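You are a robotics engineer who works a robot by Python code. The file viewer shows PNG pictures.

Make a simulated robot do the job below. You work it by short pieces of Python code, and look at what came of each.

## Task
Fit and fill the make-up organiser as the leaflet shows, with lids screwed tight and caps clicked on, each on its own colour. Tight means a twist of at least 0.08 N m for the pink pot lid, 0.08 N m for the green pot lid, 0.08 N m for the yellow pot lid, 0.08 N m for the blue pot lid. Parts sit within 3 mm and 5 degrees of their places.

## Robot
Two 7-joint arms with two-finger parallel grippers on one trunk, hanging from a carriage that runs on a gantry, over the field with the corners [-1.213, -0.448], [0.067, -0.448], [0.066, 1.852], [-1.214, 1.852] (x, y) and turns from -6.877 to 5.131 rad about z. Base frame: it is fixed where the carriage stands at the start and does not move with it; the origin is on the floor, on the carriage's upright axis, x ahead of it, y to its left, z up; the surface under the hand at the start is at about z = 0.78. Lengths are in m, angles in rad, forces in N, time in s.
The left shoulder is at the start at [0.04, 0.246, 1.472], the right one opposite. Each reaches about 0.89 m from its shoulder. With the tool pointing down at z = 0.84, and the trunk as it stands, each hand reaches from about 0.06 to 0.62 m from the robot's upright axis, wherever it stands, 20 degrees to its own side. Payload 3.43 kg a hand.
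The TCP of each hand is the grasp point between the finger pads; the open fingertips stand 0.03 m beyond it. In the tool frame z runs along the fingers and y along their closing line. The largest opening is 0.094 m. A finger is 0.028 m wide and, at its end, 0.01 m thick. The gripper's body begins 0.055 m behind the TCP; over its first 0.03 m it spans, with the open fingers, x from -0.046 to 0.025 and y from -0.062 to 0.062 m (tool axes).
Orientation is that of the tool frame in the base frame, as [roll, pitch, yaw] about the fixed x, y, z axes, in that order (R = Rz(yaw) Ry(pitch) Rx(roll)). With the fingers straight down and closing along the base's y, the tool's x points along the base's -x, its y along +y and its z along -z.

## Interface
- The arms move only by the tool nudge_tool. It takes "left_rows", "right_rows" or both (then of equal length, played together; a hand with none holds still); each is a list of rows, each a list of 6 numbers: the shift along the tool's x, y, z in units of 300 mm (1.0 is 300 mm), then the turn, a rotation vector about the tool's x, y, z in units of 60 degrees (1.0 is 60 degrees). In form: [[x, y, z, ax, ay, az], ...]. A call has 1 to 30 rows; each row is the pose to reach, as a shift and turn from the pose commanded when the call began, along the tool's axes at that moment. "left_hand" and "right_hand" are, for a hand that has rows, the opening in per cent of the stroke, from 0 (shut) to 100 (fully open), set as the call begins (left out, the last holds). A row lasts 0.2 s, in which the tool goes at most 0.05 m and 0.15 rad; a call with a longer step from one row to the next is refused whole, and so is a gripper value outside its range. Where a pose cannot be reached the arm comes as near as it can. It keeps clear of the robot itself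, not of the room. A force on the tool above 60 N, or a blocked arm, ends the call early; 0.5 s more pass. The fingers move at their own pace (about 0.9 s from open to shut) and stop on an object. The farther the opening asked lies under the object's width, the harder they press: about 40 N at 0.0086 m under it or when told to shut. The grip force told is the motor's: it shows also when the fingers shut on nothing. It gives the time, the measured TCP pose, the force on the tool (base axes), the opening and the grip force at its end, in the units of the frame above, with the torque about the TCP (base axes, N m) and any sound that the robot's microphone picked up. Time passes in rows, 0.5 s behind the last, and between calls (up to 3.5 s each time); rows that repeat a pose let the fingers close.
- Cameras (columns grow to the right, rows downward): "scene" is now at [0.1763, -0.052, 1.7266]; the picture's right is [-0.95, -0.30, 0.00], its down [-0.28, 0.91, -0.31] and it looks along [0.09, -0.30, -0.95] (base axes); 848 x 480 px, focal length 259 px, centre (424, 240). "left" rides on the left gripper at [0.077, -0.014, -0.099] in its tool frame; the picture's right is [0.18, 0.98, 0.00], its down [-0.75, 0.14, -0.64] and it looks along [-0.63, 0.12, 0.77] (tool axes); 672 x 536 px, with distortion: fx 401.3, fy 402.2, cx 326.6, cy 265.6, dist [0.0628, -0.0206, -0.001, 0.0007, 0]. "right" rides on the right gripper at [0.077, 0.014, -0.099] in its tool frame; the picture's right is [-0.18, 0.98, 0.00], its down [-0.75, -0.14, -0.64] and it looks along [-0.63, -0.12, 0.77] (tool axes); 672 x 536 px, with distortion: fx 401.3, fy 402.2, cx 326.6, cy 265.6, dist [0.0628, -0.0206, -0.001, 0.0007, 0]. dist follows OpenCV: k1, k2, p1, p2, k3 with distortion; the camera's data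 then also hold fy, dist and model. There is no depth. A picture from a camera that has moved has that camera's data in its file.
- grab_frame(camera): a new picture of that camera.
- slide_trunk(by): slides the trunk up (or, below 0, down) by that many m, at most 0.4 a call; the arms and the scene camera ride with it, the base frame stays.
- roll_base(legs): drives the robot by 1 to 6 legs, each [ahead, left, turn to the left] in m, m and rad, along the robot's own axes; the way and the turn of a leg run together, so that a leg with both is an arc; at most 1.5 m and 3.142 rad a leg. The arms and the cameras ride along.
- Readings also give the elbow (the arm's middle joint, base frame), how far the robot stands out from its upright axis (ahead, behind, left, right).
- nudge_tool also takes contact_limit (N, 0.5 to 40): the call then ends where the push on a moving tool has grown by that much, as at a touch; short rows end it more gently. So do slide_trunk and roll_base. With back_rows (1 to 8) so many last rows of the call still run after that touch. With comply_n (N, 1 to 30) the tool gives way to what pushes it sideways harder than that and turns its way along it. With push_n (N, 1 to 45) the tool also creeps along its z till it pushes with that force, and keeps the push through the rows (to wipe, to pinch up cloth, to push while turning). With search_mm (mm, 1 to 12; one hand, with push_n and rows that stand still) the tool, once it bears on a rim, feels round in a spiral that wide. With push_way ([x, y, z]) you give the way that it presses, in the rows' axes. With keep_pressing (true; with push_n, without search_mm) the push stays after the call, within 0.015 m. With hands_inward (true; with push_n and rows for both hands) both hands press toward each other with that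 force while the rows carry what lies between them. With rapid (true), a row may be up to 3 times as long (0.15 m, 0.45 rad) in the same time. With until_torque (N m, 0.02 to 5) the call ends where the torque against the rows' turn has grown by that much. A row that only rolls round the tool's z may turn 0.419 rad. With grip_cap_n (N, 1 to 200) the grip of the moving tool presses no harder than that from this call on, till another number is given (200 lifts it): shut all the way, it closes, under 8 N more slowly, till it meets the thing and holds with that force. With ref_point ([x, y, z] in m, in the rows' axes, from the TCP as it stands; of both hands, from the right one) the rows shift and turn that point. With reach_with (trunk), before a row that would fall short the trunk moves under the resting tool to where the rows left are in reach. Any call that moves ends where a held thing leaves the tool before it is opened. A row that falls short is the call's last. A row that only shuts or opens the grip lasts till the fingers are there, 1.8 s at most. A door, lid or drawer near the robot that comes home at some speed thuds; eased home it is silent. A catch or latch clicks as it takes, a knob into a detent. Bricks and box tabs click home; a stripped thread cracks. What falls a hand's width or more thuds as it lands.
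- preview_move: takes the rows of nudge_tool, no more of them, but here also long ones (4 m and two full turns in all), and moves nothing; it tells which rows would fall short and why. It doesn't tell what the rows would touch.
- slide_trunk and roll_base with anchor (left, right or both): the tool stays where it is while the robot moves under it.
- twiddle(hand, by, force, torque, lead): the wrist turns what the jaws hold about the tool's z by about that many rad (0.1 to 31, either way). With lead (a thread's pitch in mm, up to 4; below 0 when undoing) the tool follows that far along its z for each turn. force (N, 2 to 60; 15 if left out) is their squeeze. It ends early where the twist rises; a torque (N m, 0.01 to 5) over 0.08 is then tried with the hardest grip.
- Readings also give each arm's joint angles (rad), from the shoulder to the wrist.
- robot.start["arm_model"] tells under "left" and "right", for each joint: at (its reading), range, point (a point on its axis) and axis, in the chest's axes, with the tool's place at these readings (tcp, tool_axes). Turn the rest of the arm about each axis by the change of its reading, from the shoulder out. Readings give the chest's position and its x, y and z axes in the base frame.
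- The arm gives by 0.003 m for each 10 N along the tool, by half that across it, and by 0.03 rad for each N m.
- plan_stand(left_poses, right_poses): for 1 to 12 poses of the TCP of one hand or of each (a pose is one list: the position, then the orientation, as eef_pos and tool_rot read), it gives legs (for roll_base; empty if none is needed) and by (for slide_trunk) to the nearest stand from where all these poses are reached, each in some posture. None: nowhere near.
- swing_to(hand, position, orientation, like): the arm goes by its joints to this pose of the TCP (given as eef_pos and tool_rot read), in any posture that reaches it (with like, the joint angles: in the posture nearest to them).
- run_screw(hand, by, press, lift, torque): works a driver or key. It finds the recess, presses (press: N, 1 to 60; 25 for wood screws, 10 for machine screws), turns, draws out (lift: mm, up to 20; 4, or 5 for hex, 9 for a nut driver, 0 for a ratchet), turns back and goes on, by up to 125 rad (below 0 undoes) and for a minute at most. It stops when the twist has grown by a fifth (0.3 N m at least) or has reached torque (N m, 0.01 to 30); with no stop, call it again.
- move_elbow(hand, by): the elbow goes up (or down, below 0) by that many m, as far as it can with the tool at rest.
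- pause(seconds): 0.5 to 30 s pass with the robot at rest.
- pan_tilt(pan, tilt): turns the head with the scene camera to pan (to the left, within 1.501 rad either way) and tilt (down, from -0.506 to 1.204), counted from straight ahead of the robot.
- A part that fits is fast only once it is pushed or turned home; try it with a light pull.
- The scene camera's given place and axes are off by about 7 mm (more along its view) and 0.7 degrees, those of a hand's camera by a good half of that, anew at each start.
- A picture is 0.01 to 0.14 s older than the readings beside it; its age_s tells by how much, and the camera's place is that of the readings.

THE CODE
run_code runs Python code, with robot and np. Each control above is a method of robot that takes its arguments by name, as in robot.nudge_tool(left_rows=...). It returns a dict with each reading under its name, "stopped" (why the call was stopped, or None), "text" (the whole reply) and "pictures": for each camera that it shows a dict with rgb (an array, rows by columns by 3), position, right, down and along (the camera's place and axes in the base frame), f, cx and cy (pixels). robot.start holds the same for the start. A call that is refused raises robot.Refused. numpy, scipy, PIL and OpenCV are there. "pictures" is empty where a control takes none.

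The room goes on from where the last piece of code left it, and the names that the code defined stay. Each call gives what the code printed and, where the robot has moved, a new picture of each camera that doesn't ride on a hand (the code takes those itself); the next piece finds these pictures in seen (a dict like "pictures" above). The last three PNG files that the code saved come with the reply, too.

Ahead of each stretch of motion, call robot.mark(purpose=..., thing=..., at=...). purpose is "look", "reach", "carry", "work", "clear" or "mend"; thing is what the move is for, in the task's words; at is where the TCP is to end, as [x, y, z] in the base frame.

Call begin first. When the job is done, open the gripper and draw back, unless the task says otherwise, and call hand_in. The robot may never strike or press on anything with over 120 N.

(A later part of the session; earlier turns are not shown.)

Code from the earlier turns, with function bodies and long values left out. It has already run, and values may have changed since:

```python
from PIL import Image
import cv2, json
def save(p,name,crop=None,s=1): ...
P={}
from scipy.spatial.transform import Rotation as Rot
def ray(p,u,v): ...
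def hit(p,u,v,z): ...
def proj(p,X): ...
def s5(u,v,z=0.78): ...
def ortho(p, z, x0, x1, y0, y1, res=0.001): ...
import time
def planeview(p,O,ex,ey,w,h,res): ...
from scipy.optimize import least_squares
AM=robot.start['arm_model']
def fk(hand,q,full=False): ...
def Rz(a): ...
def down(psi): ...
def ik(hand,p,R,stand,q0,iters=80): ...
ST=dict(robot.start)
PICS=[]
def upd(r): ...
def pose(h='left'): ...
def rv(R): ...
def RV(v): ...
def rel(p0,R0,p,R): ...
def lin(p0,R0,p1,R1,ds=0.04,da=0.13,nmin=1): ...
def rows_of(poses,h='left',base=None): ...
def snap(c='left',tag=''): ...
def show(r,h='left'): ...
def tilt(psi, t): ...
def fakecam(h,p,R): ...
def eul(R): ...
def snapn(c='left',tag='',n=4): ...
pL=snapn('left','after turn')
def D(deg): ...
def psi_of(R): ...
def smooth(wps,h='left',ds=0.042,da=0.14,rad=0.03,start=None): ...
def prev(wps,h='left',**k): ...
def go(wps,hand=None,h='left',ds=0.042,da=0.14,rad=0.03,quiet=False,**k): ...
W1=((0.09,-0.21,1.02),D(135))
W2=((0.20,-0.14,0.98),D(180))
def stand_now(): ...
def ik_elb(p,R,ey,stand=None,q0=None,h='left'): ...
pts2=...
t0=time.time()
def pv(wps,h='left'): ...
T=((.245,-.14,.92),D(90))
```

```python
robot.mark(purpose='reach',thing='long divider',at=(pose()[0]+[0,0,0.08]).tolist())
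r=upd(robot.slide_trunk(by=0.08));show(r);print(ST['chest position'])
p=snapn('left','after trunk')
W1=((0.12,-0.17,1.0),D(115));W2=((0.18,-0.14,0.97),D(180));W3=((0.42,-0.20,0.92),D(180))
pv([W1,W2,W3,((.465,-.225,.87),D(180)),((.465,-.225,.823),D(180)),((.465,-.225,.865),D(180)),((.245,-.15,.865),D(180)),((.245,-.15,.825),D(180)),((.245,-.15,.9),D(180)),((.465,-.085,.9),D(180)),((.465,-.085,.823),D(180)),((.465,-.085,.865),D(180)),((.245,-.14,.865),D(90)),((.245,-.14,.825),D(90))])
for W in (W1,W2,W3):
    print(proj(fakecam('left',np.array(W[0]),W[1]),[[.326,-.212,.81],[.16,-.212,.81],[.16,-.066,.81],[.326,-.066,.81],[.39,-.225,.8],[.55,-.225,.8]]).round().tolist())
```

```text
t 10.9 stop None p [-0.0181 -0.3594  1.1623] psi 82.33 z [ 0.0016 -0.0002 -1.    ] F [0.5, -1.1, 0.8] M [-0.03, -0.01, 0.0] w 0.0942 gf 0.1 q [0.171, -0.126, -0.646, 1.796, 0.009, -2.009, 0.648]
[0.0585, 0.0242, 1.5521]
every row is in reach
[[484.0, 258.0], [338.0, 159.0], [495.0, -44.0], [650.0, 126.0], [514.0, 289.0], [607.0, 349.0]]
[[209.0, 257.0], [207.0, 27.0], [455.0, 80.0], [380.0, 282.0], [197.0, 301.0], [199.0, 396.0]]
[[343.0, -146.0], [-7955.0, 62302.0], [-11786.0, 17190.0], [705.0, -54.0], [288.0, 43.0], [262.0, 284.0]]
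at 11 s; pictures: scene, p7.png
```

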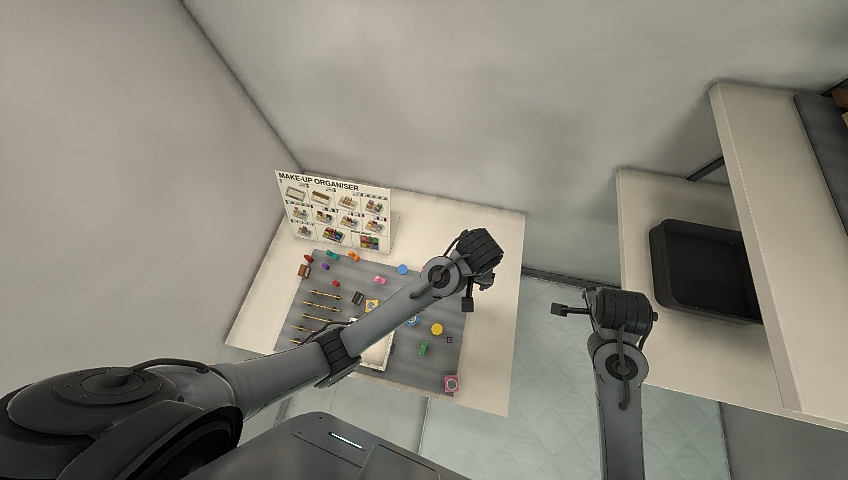

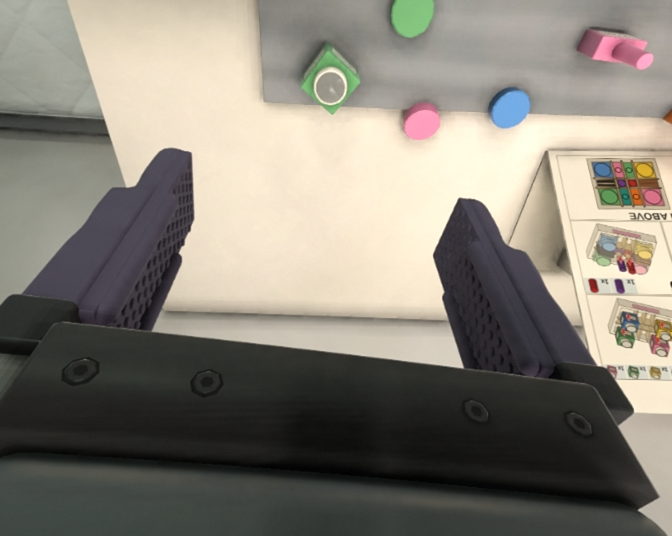

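```python
CMD={'left':pose('left'),'right':pose('right')};TRK=[]
def send(path,hand=None,h='left',quiet=False,**k):
    while path:
        seg,path=path[:30],path[30:]
        a={h+'_rows':rows_of(seg,h,CMD[h])};a.update(k)
        if hand is not None: a[h+'_hand']=float(hand)
        r=upd(robot.nudge_tool(**a))
        if r.get('stopped') or 'push_n' in k or 'comply_n' in k:
            CMD[h]=pose(h);break
        CMD[h]=(np.array(seg[-1][0],float),seg[-1][1])
    p,R=pose(h);TRK.append((CMD[h],(p,R)))
    if not quiet:
        show(r,h);print('   meas-cmd mm',((p-CMD[h][0])*1000).round(2),'mrad',(rv(R@CMD[h][1].T)*1000).round(1),'chest z',ST['chest position'][2])
    return r
def go(wps,hand=None,h='left',ds=0.042,da=0.14,rad=0.03,**k):
    return send(smooth(wps,h,ds,da,rad,start=CMD[h]),hand,h,**k)
_snap=snap
def snap(c='left',tag=''):
    p=robot.grab_frame(camera=c)['pictures'][c]
    p['cam']=c;p['tag']=tag
    if c!='scene': p['tcp'],p['R']=pose(c);p['grip']=ST[c+'_grip_width'];p['cmd']=CMD[c];p['q']=ST[c+'_joint angles']
    PICS.append(p);p['id']=len(PICS)-1
    return p
W1=((0.12,-0.13,1.03),D(135));W2=((0.205,-0.14,0.98),D(180))
for W in (W1,W2):
    print(proj(fakecam('left',np.array(W[0]),W[1]),[[.326,-.212,.81],[.16,-.212,.81],[.16,-.066,.81],[.326,-.066,.81]]).round().tolist())
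robot.mark(purpose='reach',thing='long divider',at=[0.465,-0.225,0.823])
go([W1]);pA=snapn('left','tray psi135');save(pA,'a.png',None,1.8)
go([W2]);pB=snapn('left','tray psi180');save(pB,'b.png',None,1.8)
```

```text
[[373.0, 285.0], [275.0, 167.0], [433.0, 59.0], [508.0, 221.0]]
[[212.0, 226.0], [210.0, -31.0], [469.0, 28.0], [387.0, 253.0]]
t 13.2 stop None p [ 0.1221 -0.1307  1.031 ] psi 135.22 z [-0.0054  0.0003 -1.    ] F [0.4, 0.4, -0.6] M [-0.01, 0.0, 0.03] w 0.0942 gf 0.0 q [-0.295, 0.527, -1.04, 2.161, 0.358, -1.559, 1.684]
   >> ["left joints allow a turn about the tool's z of: [5.76, -1.92]"]
   meas-cmd mm [ 2.1 -0.7  1. ] mrad [0.3 5.4 3.8] chest z 1.5521
t 15.0 stop None p [ 0.205  -0.1414  0.98  ] psi -179.97 z [-0.003  -0.0026 -1.    ] F [-1.0, 0.1, 0.1] M [-0.01, 0.0, -0.04] w 0.0942 gf 0.0 q [-0.716, 0.262, -0.485, 2.086, 0.517, -1.302, 1.733]
   >> ["left joints allow a turn about the tool's z of: [6.283, -1.396]"]
   meas-cmd mm [ 0.  -1.4  0. ] mrad [-2.6  3.   0.6] chest z 1.5521
at 15 s; pictures: scene, a.png, b.png
```

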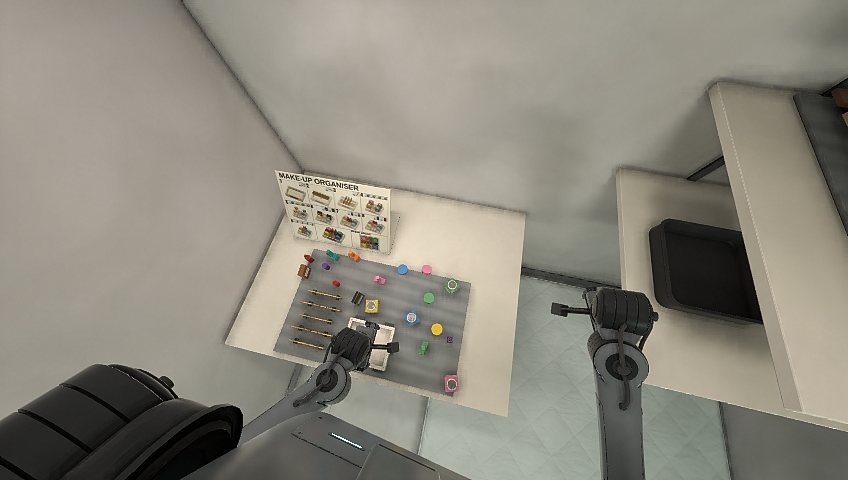

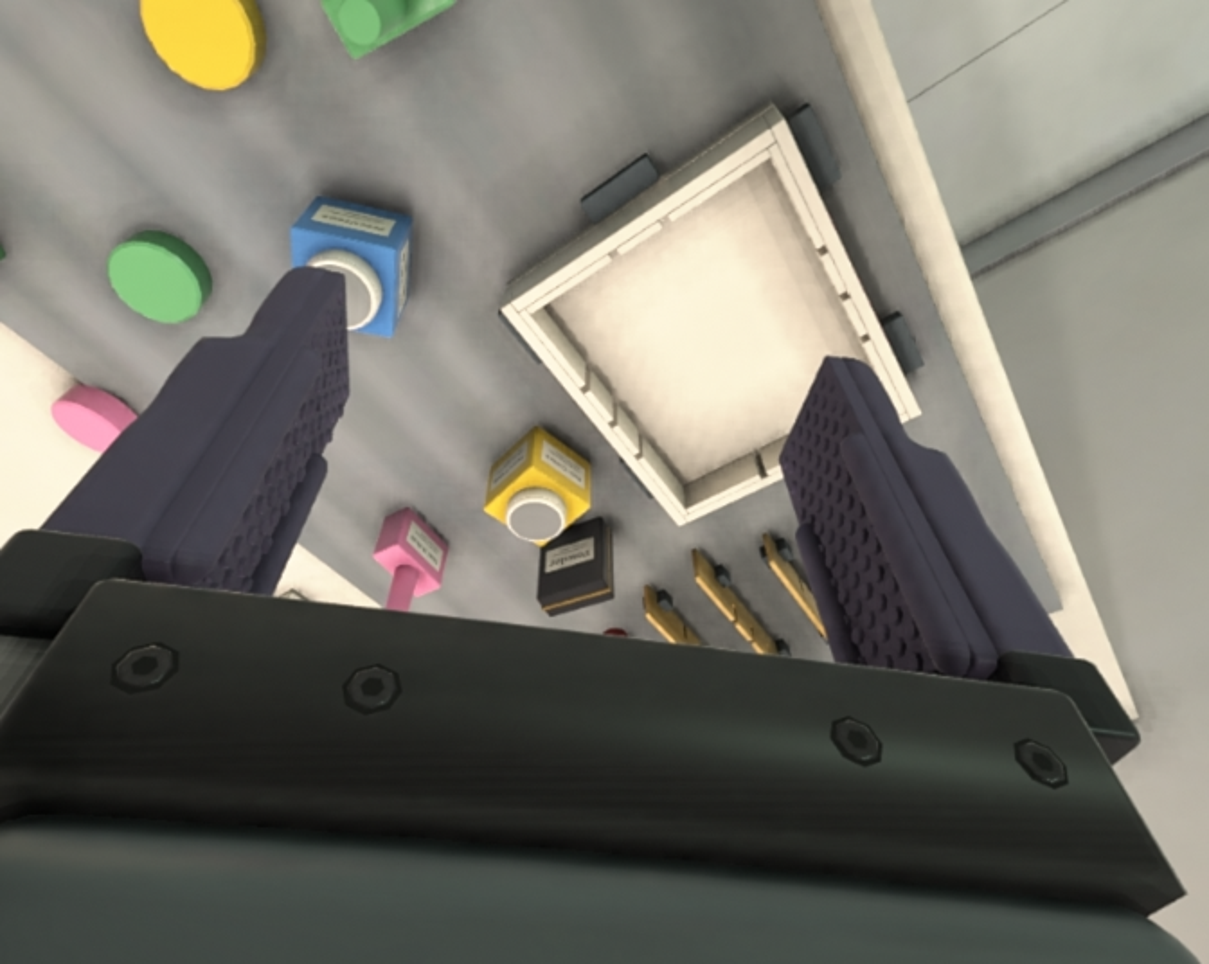

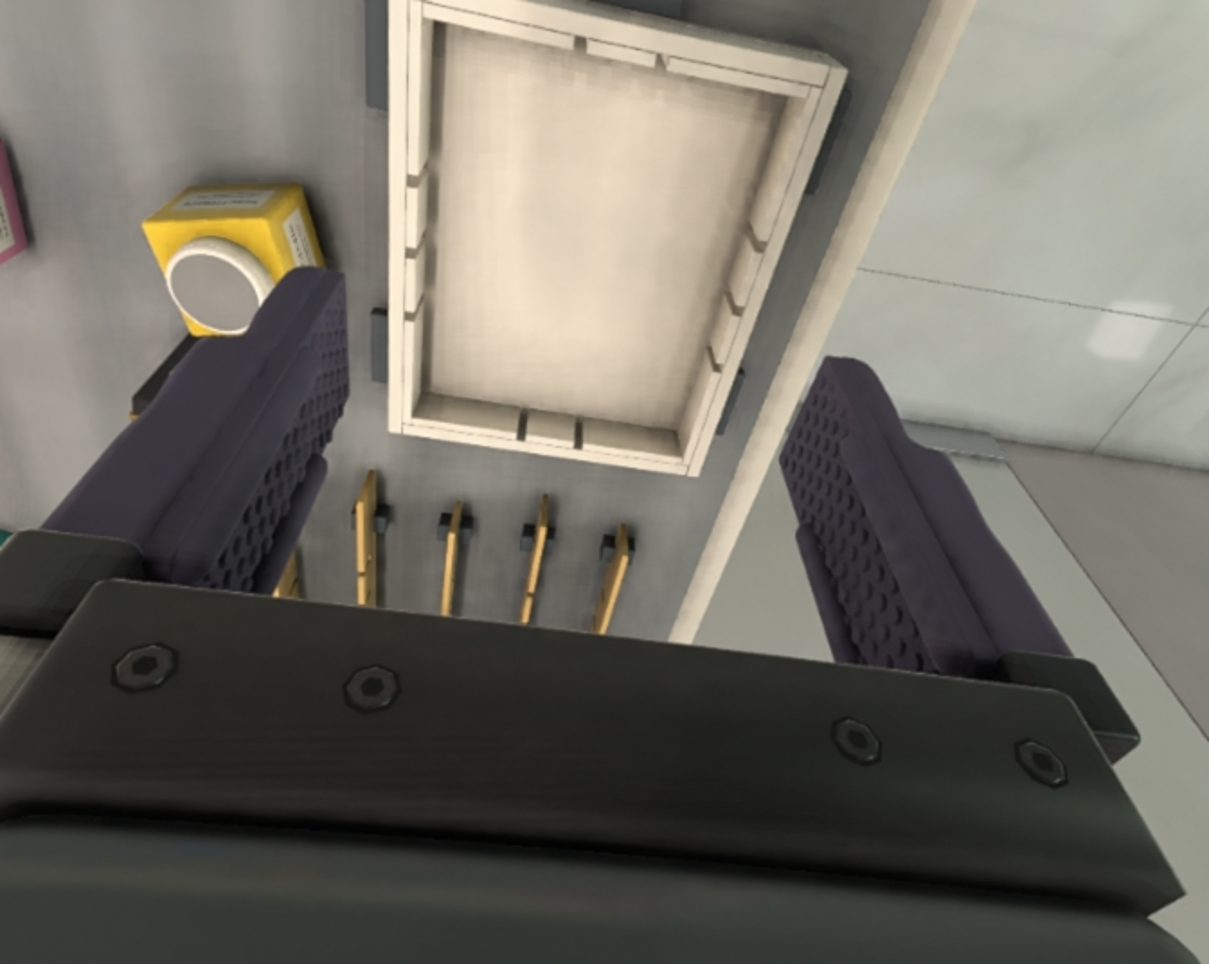

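```python
W3=((0.30,-0.165,0.915),D(180));W4=((0.415,-0.215,0.895),D(180))
go([W3]);pC=snapn('left','tray end, dividers');save(pC,'a.png',None,1.8)
go([W4]);pD=snapn('left','dividers');save(pD,'b.png',None,1.8)
```

```text
t 16.3 stop None p [ 0.2991 -0.1653  0.9146] psi 179.79 z [-0.006  -0.0026 -1.    ] F [0.8, -0.4, 0.3] M [-0.02, -0.01, -0.01] w 0.0942 gf 0.0 q [-0.723, -0.089, 0.126, 1.888, -0.056, -1.159, 1.599]
   >> ["left joints allow a turn about the tool's z of: [6.283, -0.175]"]
   meas-cmd mm [-0.9 -0.3 -0.4] mrad [-2.6  6.  -3.6] chest z 1.5519
t 17.7 stop None p [ 0.4167 -0.2149  0.8942] psi 179.79 z [-0.006  -0.0026 -1.    ] F [-0.9, 0.8, 0.0] M [-0.01, -0.01, 0.02] w 0.0942 gf 0.0 q [-0.457, -0.127, 0.583, 1.677, -0.435, -1.194, 1.531]
   >> ["left joints allow a turn about the tool's z of: [6.283, -0.349]"]
   meas-cmd mm [ 1.7  0.1 -0.8] mrad [-2.6  6.  -3.6] chest z 1.5516
at 18 s; pictures: scene, a.png, b.png
```

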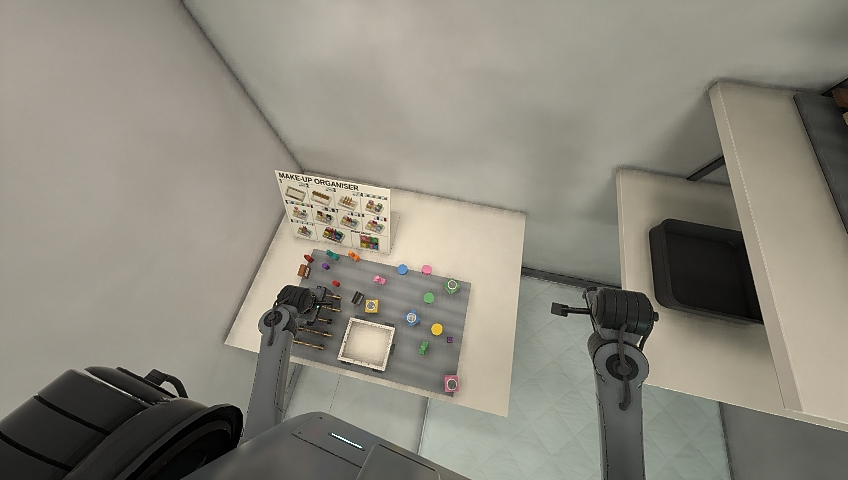

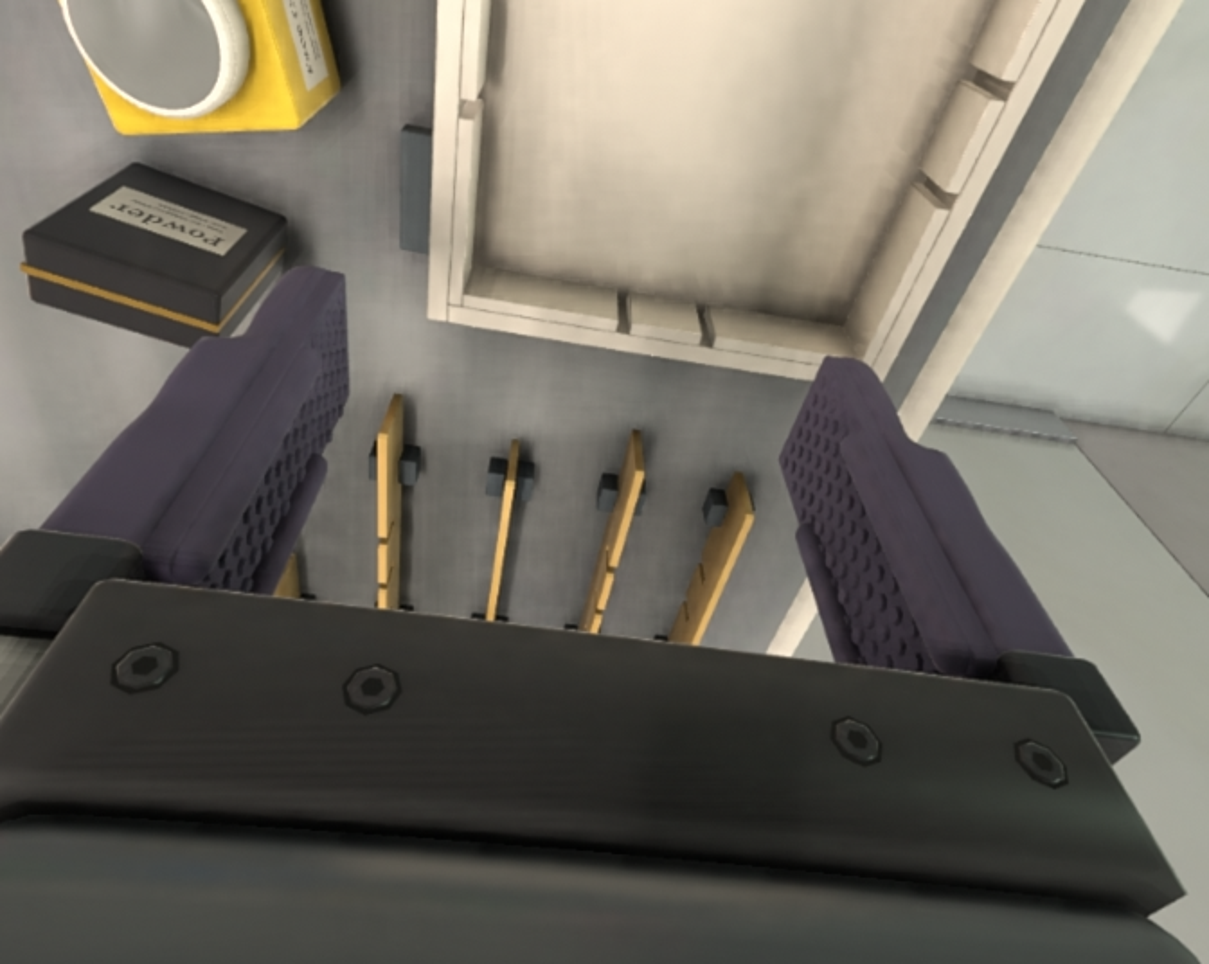

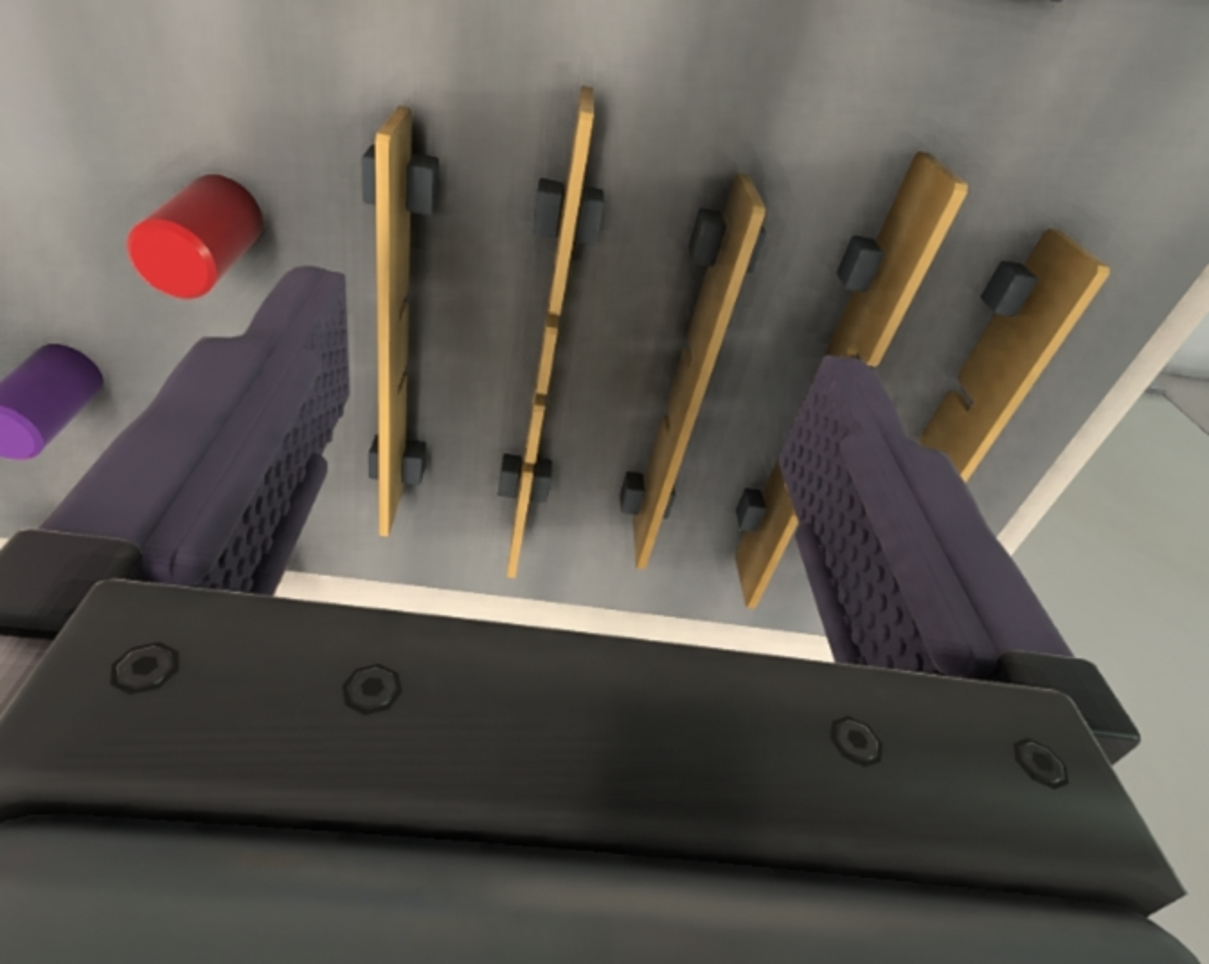

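```python
from scipy.ndimage import map_coordinates, gaussian_filter
# nominal mount from given camera axes
Rcs=[p['R'].T@np.stack([p['right'],p['down'],p['along']],1) for p in PICS if p['cam']=='left']
RM0=Rot.from_matrix(Rcs).mean().as_matrix();TM0=np.array([0.077,-0.014,-0.099])
print(RM0, np.mean([p['R'].T@(p['position']-p['tcp']) for p in PICS if p['cam']=='left'],0))
MOUNT=np.zeros(6)
def camof(p,m=None,d=None):
    m=MOUNT if m is None else m
    d=p.get('d',np.zeros(6)) if d is None else d
    R=RV(d[3:])@p['R'];t=p['tcp']+d[:3]
    Rc=R@RV(m[3:])@RM0
    return dict(rgb=p['rgb'],position=t+R@(TM0+m[:3]),right=Rc[:,0],down=Rc[:,1],along=Rc[:,2],f=p['f'],fy=p['fy'],cx=p['cx'],cy=p['cy'],dist=p['dist'])
def tri(obs):
    A=np.zeros((3,3));b=np.zeros(3)
    for p,u,v in obs:
        c=camof(p) if p['cam']=='left' else p
        d=ray(c,u,v);M=np.eye(3)-np.outer(d,d);A+=M;b+=M@c['position']
    X=np.linalg.solve(A,b)
    return X,[np.round(proj(camof(p) if p['cam']=='left' else p,X)[0]-[u,v],1).tolist() for p,u,v in obs]
def o(p,u,v,s=1.8): return (p,(u+.5)/s-.5,(v+.5)/s-.5)
p0=P['left']
print(tri([o(pA,785,117),o(pB,847,69)]))
print(tri([o(pA,680,526),o(pB,389,432),o(pC,427,318)]))
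print(tri([o(pA,921,414),o(pB,698,476)]))
print('d1far',tri([o(pD,385,535),o(p0,69,219,1.5)]))
print('d2far',tri([o(pD,512,577),o(p0,150,250,1.5)]))
print('d4far',tri([o(pD,751,607),o(p0,294,275,1.5)]))
print('d4near',tri([o(pD,962,186),o(pC,640,473)]))
print('d5near',tri([o(pD,1104,269),o(pC,749,515),o(p0,374,52,1.5)]))
print('d2near',tri([o(pD,586,108),o(pC,384,437)]))
save(ortho(camof(pB),0.808,0.14,0.35,-0.23,-0.04,0.0002),'a.png')
save(ortho(camof(pC),0.808,0.20,0.41,-0.23,-0.04,0.0002),'b.png')
save(ortho(camof(pA),0.808,0.14,0.35,-0.23,-0.04,0.0002),'c.png')
```

```text
[[ 0.1842 -0.7535 -0.6311]
 [ 0.9829  0.1417  0.1176]
 [ 0.0008 -0.642   0.7667]] [ 0.0765 -0.0141 -0.1013]
(array([ 0.1631, -0.0662,  0.8171]), [[-0.5, -0.2], [0.2, 0.7]])
(array([ 0.3282, -0.2069,  0.8227]), [[-0.4, 0.1], [0.0, -0.3], [0.8, 0.9]])
(array([ 0.3281, -0.0669,  0.8222]), [[-0.3, -0.3], [0.1, 0.4]])
d1far (array([ 0.5223, -0.2654,  0.8147]), [[0.9, -0.9], [-0.7, 0.5]])
d2far (array([ 0.534 , -0.2204,  0.8156]), [[1.0, -1.2], [-0.8, 0.7]])
d4far (array([ 0.5351, -0.1305,  0.8143]), [[0.8, -1.2], [-0.6, 0.8]])
d4near (array([ 0.382 , -0.1304,  0.8116]), [[-1.2, -1.3], [0.8, 0.9]])
d5near (array([ 0.3942, -0.0852,  0.812 ]), [[-0.4, -3.1], [1.1, 0.9], [-0.4, 1.2]])
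d2near (array([ 0.3811, -0.2217,  0.8127]), [[0.3, 0.2], [-0.2, -0.1]])
at 18 s; pictures: a.png, b.png, c.png
```

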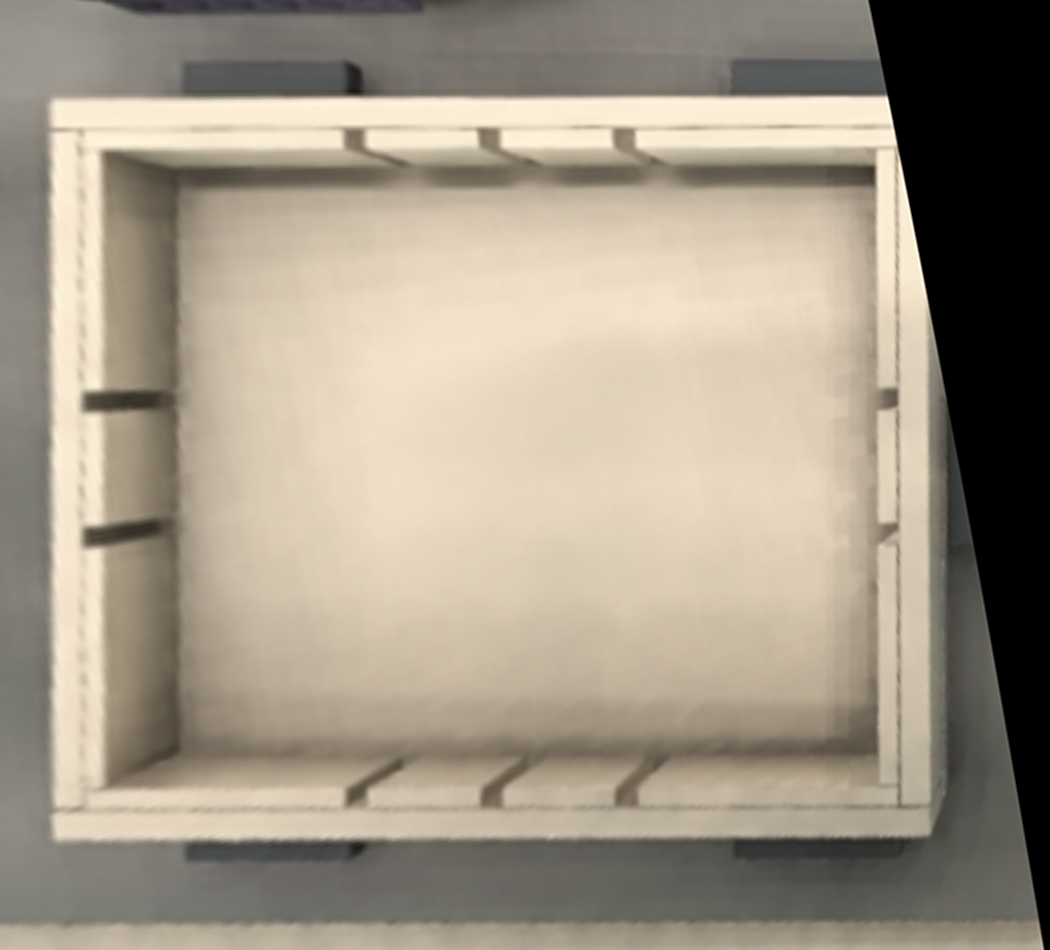

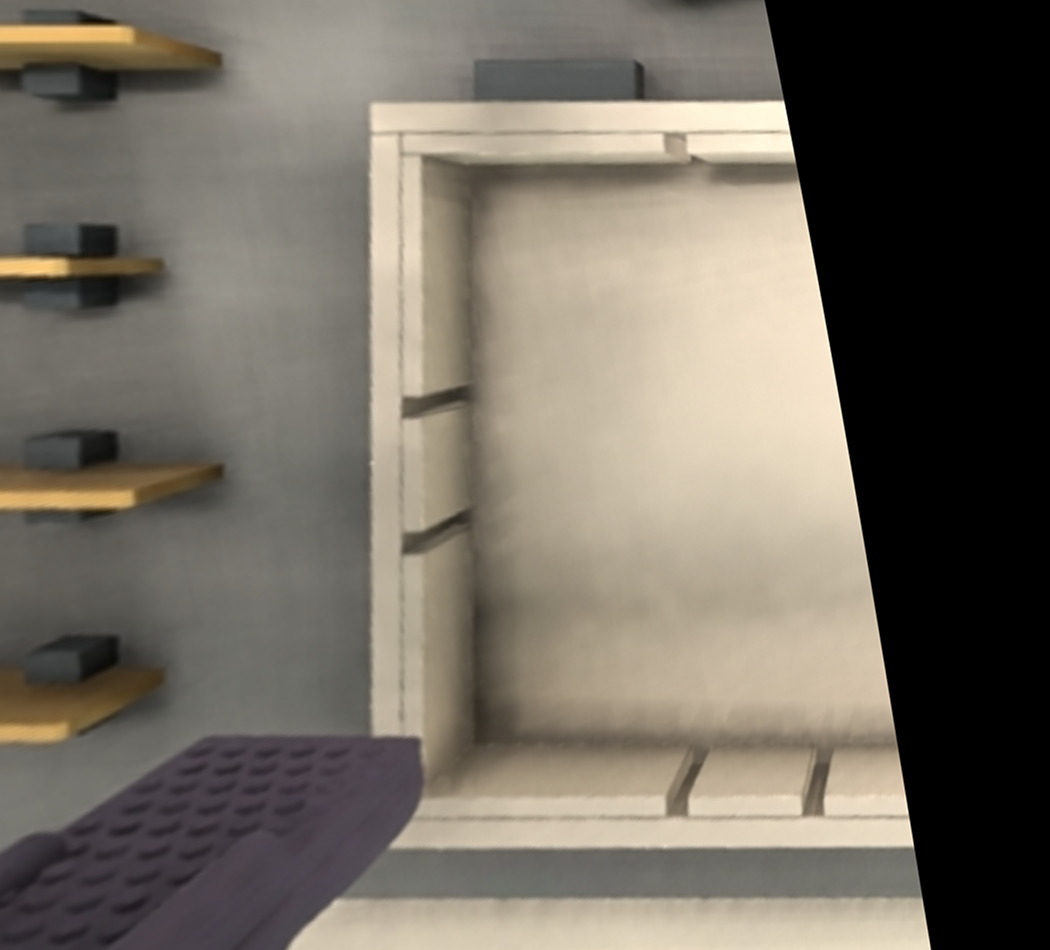

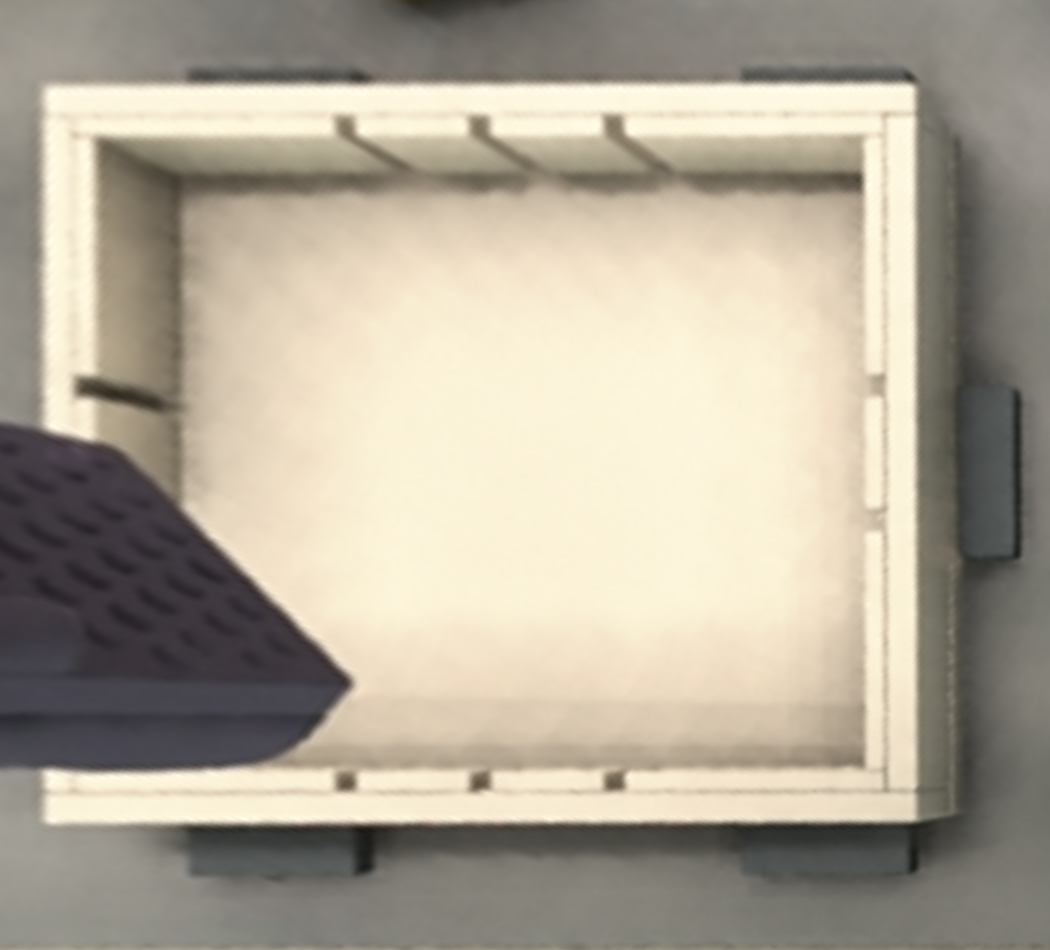

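```python
BODY=np.array([[0,296],[20,293],[78,299],[80,321],[556,378],[560,360],[610,364],[636,408],[672,440],[672,536],[0,536]])
def gmask(p):
    if 'mask' in p: return p['mask']
    im=cv2.GaussianBlur(p['rgb'],(0,0),1.0).astype(float);R_,G_,B_=im[...,0],im[...,1],im[...,2]
    f=(B_>G_*1.09+1)&(R_>G_*1.02)&(B_<G_*1.6+5)&(R_<B_*1.05)&(G_<120)
    f[:135]=False
    f=cv2.morphologyEx(f.astype(np.uint8),cv2.MORPH_OPEN,np.ones((3,3),np.uint8))
    f=cv2.morphologyEx(f,cv2.MORPH_CLOSE,np.ones((9,9),np.uint8))
    cv2.fillPoly(f,[BODY],1)
    f=cv2.dilate(f,np.ones((9,9),np.uint8))>0
    f[:3]=f[-3:]=True;f[:,:3]=f[:,-3:]=True
    p['mask']=f;return f
def seg(a,b,n=None,m=0.06):
    a=np.array(a,float);b=np.array(b,float);t=np.linspace(m,1-m,n)[:,None] if n>1 else np.array([[0.5]])
    return np.hstack([a+(b-a)*t,np.tile((b-a)/np.linalg.norm(b-a),(len(t),1))])
def place(E,x,y,a,z=0):
    R=Rz(a);return np.hstack([E[:,:3]@R.T+[x,y,z],E[:,3:6]@R.T])
def measure(p,cam,E,rng=2.5,thr=5,mask=True):
    uv=proj(cam,E[:,:3]);t=proj(cam,E[:,:3]+E[:,3:6]*1e-4)-uv;t/=np.linalg.norm(t,axis=1)[:,None]+1e-12
    n=np.stack([-t[:,1],t[:,0]],1);H,W=p['rgb'].shape[:2]
    X=E[:,:3]-cam['position'];zc=X@cam['along']
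    ok=(uv[:,0]>3)&(uv[:,0]<W-4)&(uv[:,1]>3)&(uv[:,1]<H-4)&(zc>0.55*np.linalg.norm(X,axis=1))
    if mask:
        mk=gmask(p);ii=np.clip(np.nan_to_num(uv).round(),0,[W-1,H-1]).astype(int);ok&=~mk[ii[:,1],ii[:,0]]
    uv=np.where(ok[:,None],uv,10.)
    if 'fl' not in p: p['fl']=cv2.GaussianBlur(p['rgb'].astype(np.float32),(0,0),0.5)
    s=np.arange(-rng-0.75,rng+0.76,0.125)
    prof=0
    for dt in (-1,0,1):
        q=uv[:,None,:]+s[None,:,None]*n[:,None,:]+dt*t[:,None,:]
        prof=prof+cv2.remap(p['fl'],q[...,0].astype(np.float32),q[...,1].astype(np.float32),cv2.INTER_CUBIC)/3
    g=np.linalg.norm(prof[:,10:]-prof[:,:-10],axis=2)/1.25;sc=s[5:-5]
    pk=(g[:,1:-1]>=g[:,:-2])&(g[:,1:-1]>=g[:,2:])
    sco=np.where(pk,g[:,1:-1]*np.exp(-0.5*(sc[1:-1]/(rng*0.8))**2),0)
    k=sco.argmax(1)+1;i=np.arange(len(k));a,b,c=g[i,k-1],g[i,k],g[i,k+1]
    off=sc[k]+0.125*0.5*(a-c)/np.minimum(a-2*b+c,-1e-9)
    ok&=(b>thr)&(sco.max(1)>0)
    return uv+off[:,None]*n,n,ok,b
def draw(p,cam,E,name,crop=None,s=3,meas=None):
    im=Image.fromarray(p['rgb']);uv=proj(cam,E[:,:3])
    if crop is None:
        H,W=p['rgb'].shape[:2];g=uv[(uv[:,0]>0)&(uv[:,0]<W)&(uv[:,1]>0)&(uv[:,1]<H)]
        crop=(int(max(0,g[:,0].min()-25)),int(max(0,g[:,1].min()-25)),int(min(W,g[:,0].max()+25)),int(min(H,g[:,1].max()+25)))
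        s=max(2,min(8,int(1100/max(crop[2]-crop[0],crop[3]-crop[1]))))
    im=np.array(im.crop(crop).resize(((crop[2]-crop[0])*s,(crop[3]-crop[1])*s),Image.BICUBIC))
    for pts_,col in ((uv,(0,255,255)),(meas,(255,0,0))):
        if pts_ is None: continue
        for u,v in pts_:
            if abs(u)<2000 and abs(v)<2000: cv2.circle(im,(int(((u-crop[0]+.5)*s-.5)*8),int(((v-crop[1]+.5)*s-.5)*8)),9,col,-1,cv2.LINE_AA,3)
    if name: Image.fromarray(im).save(name)
    return im
def tray_edges(v,cam=None):
    a,b,z=v['ta'],v['tb'],v['tz'];ai,bi=a-v['tw'],b-v['tw'];gx,gy,gw=v['gx'],v['gy'],v['gw']/2;ag,bg=ai+0.004,bi+0.004
    L=[]
    for s in(1,-1):
        L+=[seg((-a,s*b,z),(a,s*b,z),30,.03),seg((s*a,-b,z),(s*a,b,z),26,.03)]
        for s2 in(1,-1):
            L+=[seg((s2*(gx+.004),s*bi,z),(s2*ai,s*bi,z),6,.1),seg((s*ai,s2*(gy+.004),z),(s*ai,s2*bi,z),6,.1)]
            for g in(-gx,0,gx): L.append(seg((g+s2*gw,s*bi,z),(g+s2*gw,s*bg,z),2,.4))
            for g in(-gy,gy): L.append(seg((s*ai,g+s2*gw,z),(s*ag,g+s2*gw,z),2,.4))
    return place(np.vstack(L),v['tx'],v['ty'],v['tyaw'])
def div_edges(v,i,cam):
    long_=i in(2,4);h=(v['dL'] if long_ else v['dS'])/2;t=v['dt']/2;z=v['dz'];x,y,a=v[f'd{i}x'],v[f'd{i}y'],v[f'd{i}a']
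    L=[]
    for s in(1,-1):
        for s2 in (1,-1):
            L.append(seg((s2*0.031,s*t,z),(s2*h,s*t,z),8))
        L.append(seg((s*h,-t,z),(s*h,t,z),2,.4))
    return place(np.vstack(L),x,y,a)
def mat_edges(v):
    a,b=v['ma'],v['mb'];L=[]
    for s in(1,-1): L+=[seg((-a,s*b,0),(a,s*b,0),60,.01),seg((s*a,-b,0),(s*a,b,0),40,.01)]
    return place(np.vstack(L),v['mx'],v['my'],v['myaw'],v['mz'])
# first: points
PT={'t-+':[o(pA,785,117),o(pB,847,69)],'t--':[o(pA,500,308)],'t+-':[o(pA,680,526),o(pB,389,432),o(pC,427,318)],'t++':[o(pA,921,414),o(pB,698,476)],
 'd1f':[o(pD,385,535),o(p0,69,219,1.5)],'d2f':[o(pD,512,577),o(p0,150,250,1.5)],'d4f':[o(pD,751,607),o(p0,294,275,1.5)],'d3f':[o(pD,641,568)],
 'd1n':[o(pD,383,134)],'d2n':[o(pD,586,108),o(pC,384,437)],'d3n':[o(pD,759,209),o(pC,511,480)],'d4n':[o(pD,962,186),o(pC,640,473)],'d5n':[o(pD,1104,269),o(pC,749,515),o(p0,374,52,1.5)],'d5f':[o(p0,362,270,1.5)],
 'm--':[o(pL,383,192,1.5),o(PICS[7],264,101,1)],'m++':[o(p0,431,326,1.5),o(pA,1061,610)]}
V=dict(tx=.2455,ty=-.137,tyaw=0,tz=.82,ta=.083,tb=.07,tw=.0095,gx=.0255,gy=.0128,gw=.004,dL=.153,dS=.127,dt=.003,dz=.813,mx=.25,my=-.24,myaw=0,mz=.78,ma=.33,mb=.2)
for i in range(1,6): V.update({f'd{i}x':.458,f'd{i}y':-.2655+.045*(i-1),f'd{i}a':0})
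def ptpos(v,k):
    if k[0] in'tm':
        sx,sy=[1 if c=='+' else -1 for c in k[1:]];c=k[0]
        return Rz(v[c+'yaw'])@[sx*v[c+'a'],sy*v[c+'b'],0]+[v[c+'x'],v[c+'y'],v[c+'z']]
    i=int(k[1]);h=(v['dL'] if i in(2,4) else v['dS'])/2*(1 if k[2]=='f' else -1)
    return np.array([v[f'd{i}x']+h*np.cos(v[f'd{i}a']),v[f'd{i}y']+h*np.sin(v[f'd{i}a']),v['dz']])
BP=[p0,pL,PICS[7],pA,pB,pC,pD]
keys=list(V);v0=np.array([V[k] for k in keys],float)
SD=np.array([.0005]*3+[.0015]*3);SM=np.array([.003]*3+[.006]*3)
def f(x):
    v=dict(zip(keys,x[:len(keys)]));m=x[len(keys):len(keys)+6];d=x[len(keys)+6:].reshape(-1,6)
    cams={p['id']:camof(p,m,d[i]) for i,p in enumerate(BP)}
    r=[(proj(cams[p['id']],ptpos(v,k))[0]-[u,w])/0.6 for k,ob in PT.items() for p,u,w in ob]
    return np.r_[np.concatenate(r),m/SM,(d/SD).ravel(),(x[:len(keys)]-v0)/0.02]
s=least_squares(f,np.r_[v0,np.zeros(6+6*len(BP))],loss='soft_l1',x_scale=1e-3)
V=dict(zip(keys,s.x[:len(keys)]));MOUNT=s.x[len(keys):len(keys)+6]
for i,p in enumerate(BP): p['d']=s.x[len(keys)+6:].reshape(-1,6)[i];print(p['id'],p['d']*1000)
print({k:round(x,4) for k,x in V.items()},MOUNT*1000,np.abs(s.fun[:60]).max())
def all_edges(v,cam): return np.vstack([tray_edges(v),mat_edges(v)]+[div_edges(v,i,cam) for i in range(1,6)])
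draw(pB,camof(pB),all_edges(V,None),'a.png',(130,0,500,370),3);draw(pD,camof(pD),all_edges(V,None),'b.png',(180,20,650,370),3);
```

```text
1 [ 0.4272 -0.2293  0.0264 -0.3288 -0.8729  0.0261]
6 [-0.0697  0.092  -0.0249  0.2638  0.1704 -0.1051]
7 [ 0.0718 -0.0924  0.0207 -0.3307 -0.231   0.1073]
8 [-0.0798  0.0227 -0.1175  0.0904  0.3961  1.8497]
9 [-0.4428 -0.0369 -0.0683  0.1643  0.8543 -0.9471]
10 [ 0.4992  0.0335  1.2851  0.2719 -0.7733 -0.2389]
11 [-0.3215  0.2149 -0.3862  0.0072  0.4885  0.0707]
{'tx': np.float64(0.2485), 'ty': np.float64(-0.1392), 'tyaw': np.float64(0.0065), 'tz': np.float64(0.8129), 'ta': np.float64(0.0857), 'tb': np.float64(0.0724), 'tw': np.float64(0.0095), 'gx': np.float64(0.0255), 'gy': np.float64(0.0128), 'gw': np.float64(0.004), 'dL': np.float64(0.1549), 'dS': np.float64(0.1291), 'dt': np.float64(0.003), 'dz': np.float64(0.8135), 'mx': np.float64(0.2449), 'my': np.float64(-0.238), 'myaw': np.float64(-0.0001), 'mz': np.float64(0.7856), 'ma': np.float64(0.3318), 'mb': np.float64(0.2007), 'd1x': np.float64(0.459), 'd1y': np.float64(-0.2682), 'd1a': np.float64(0.0079), 'd2x': np.float64(0.4581), 'd2y': np.float64(-0.2233), 'd2a': np.float64(0.0083), 'd3x': np.float64(0.4588), 'd3y': np.float64(-0.178), 'd3a': np.float64(0.0073), 'd4x': np.float64(0.4585), 'd4y': np.float64(-0.1327), 'd4a': np.float64(0.0055), 'd5x': np.float64(0.4584), 'd5y': np.float64(-0.0879), 'd5a': np.float64(0.0009)} [-0.1329 -2.3328  0.0351  1.1063  0.6877 -3.6695] 3.409389721197111
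at 18 s; pictures: a.png, b.png
```

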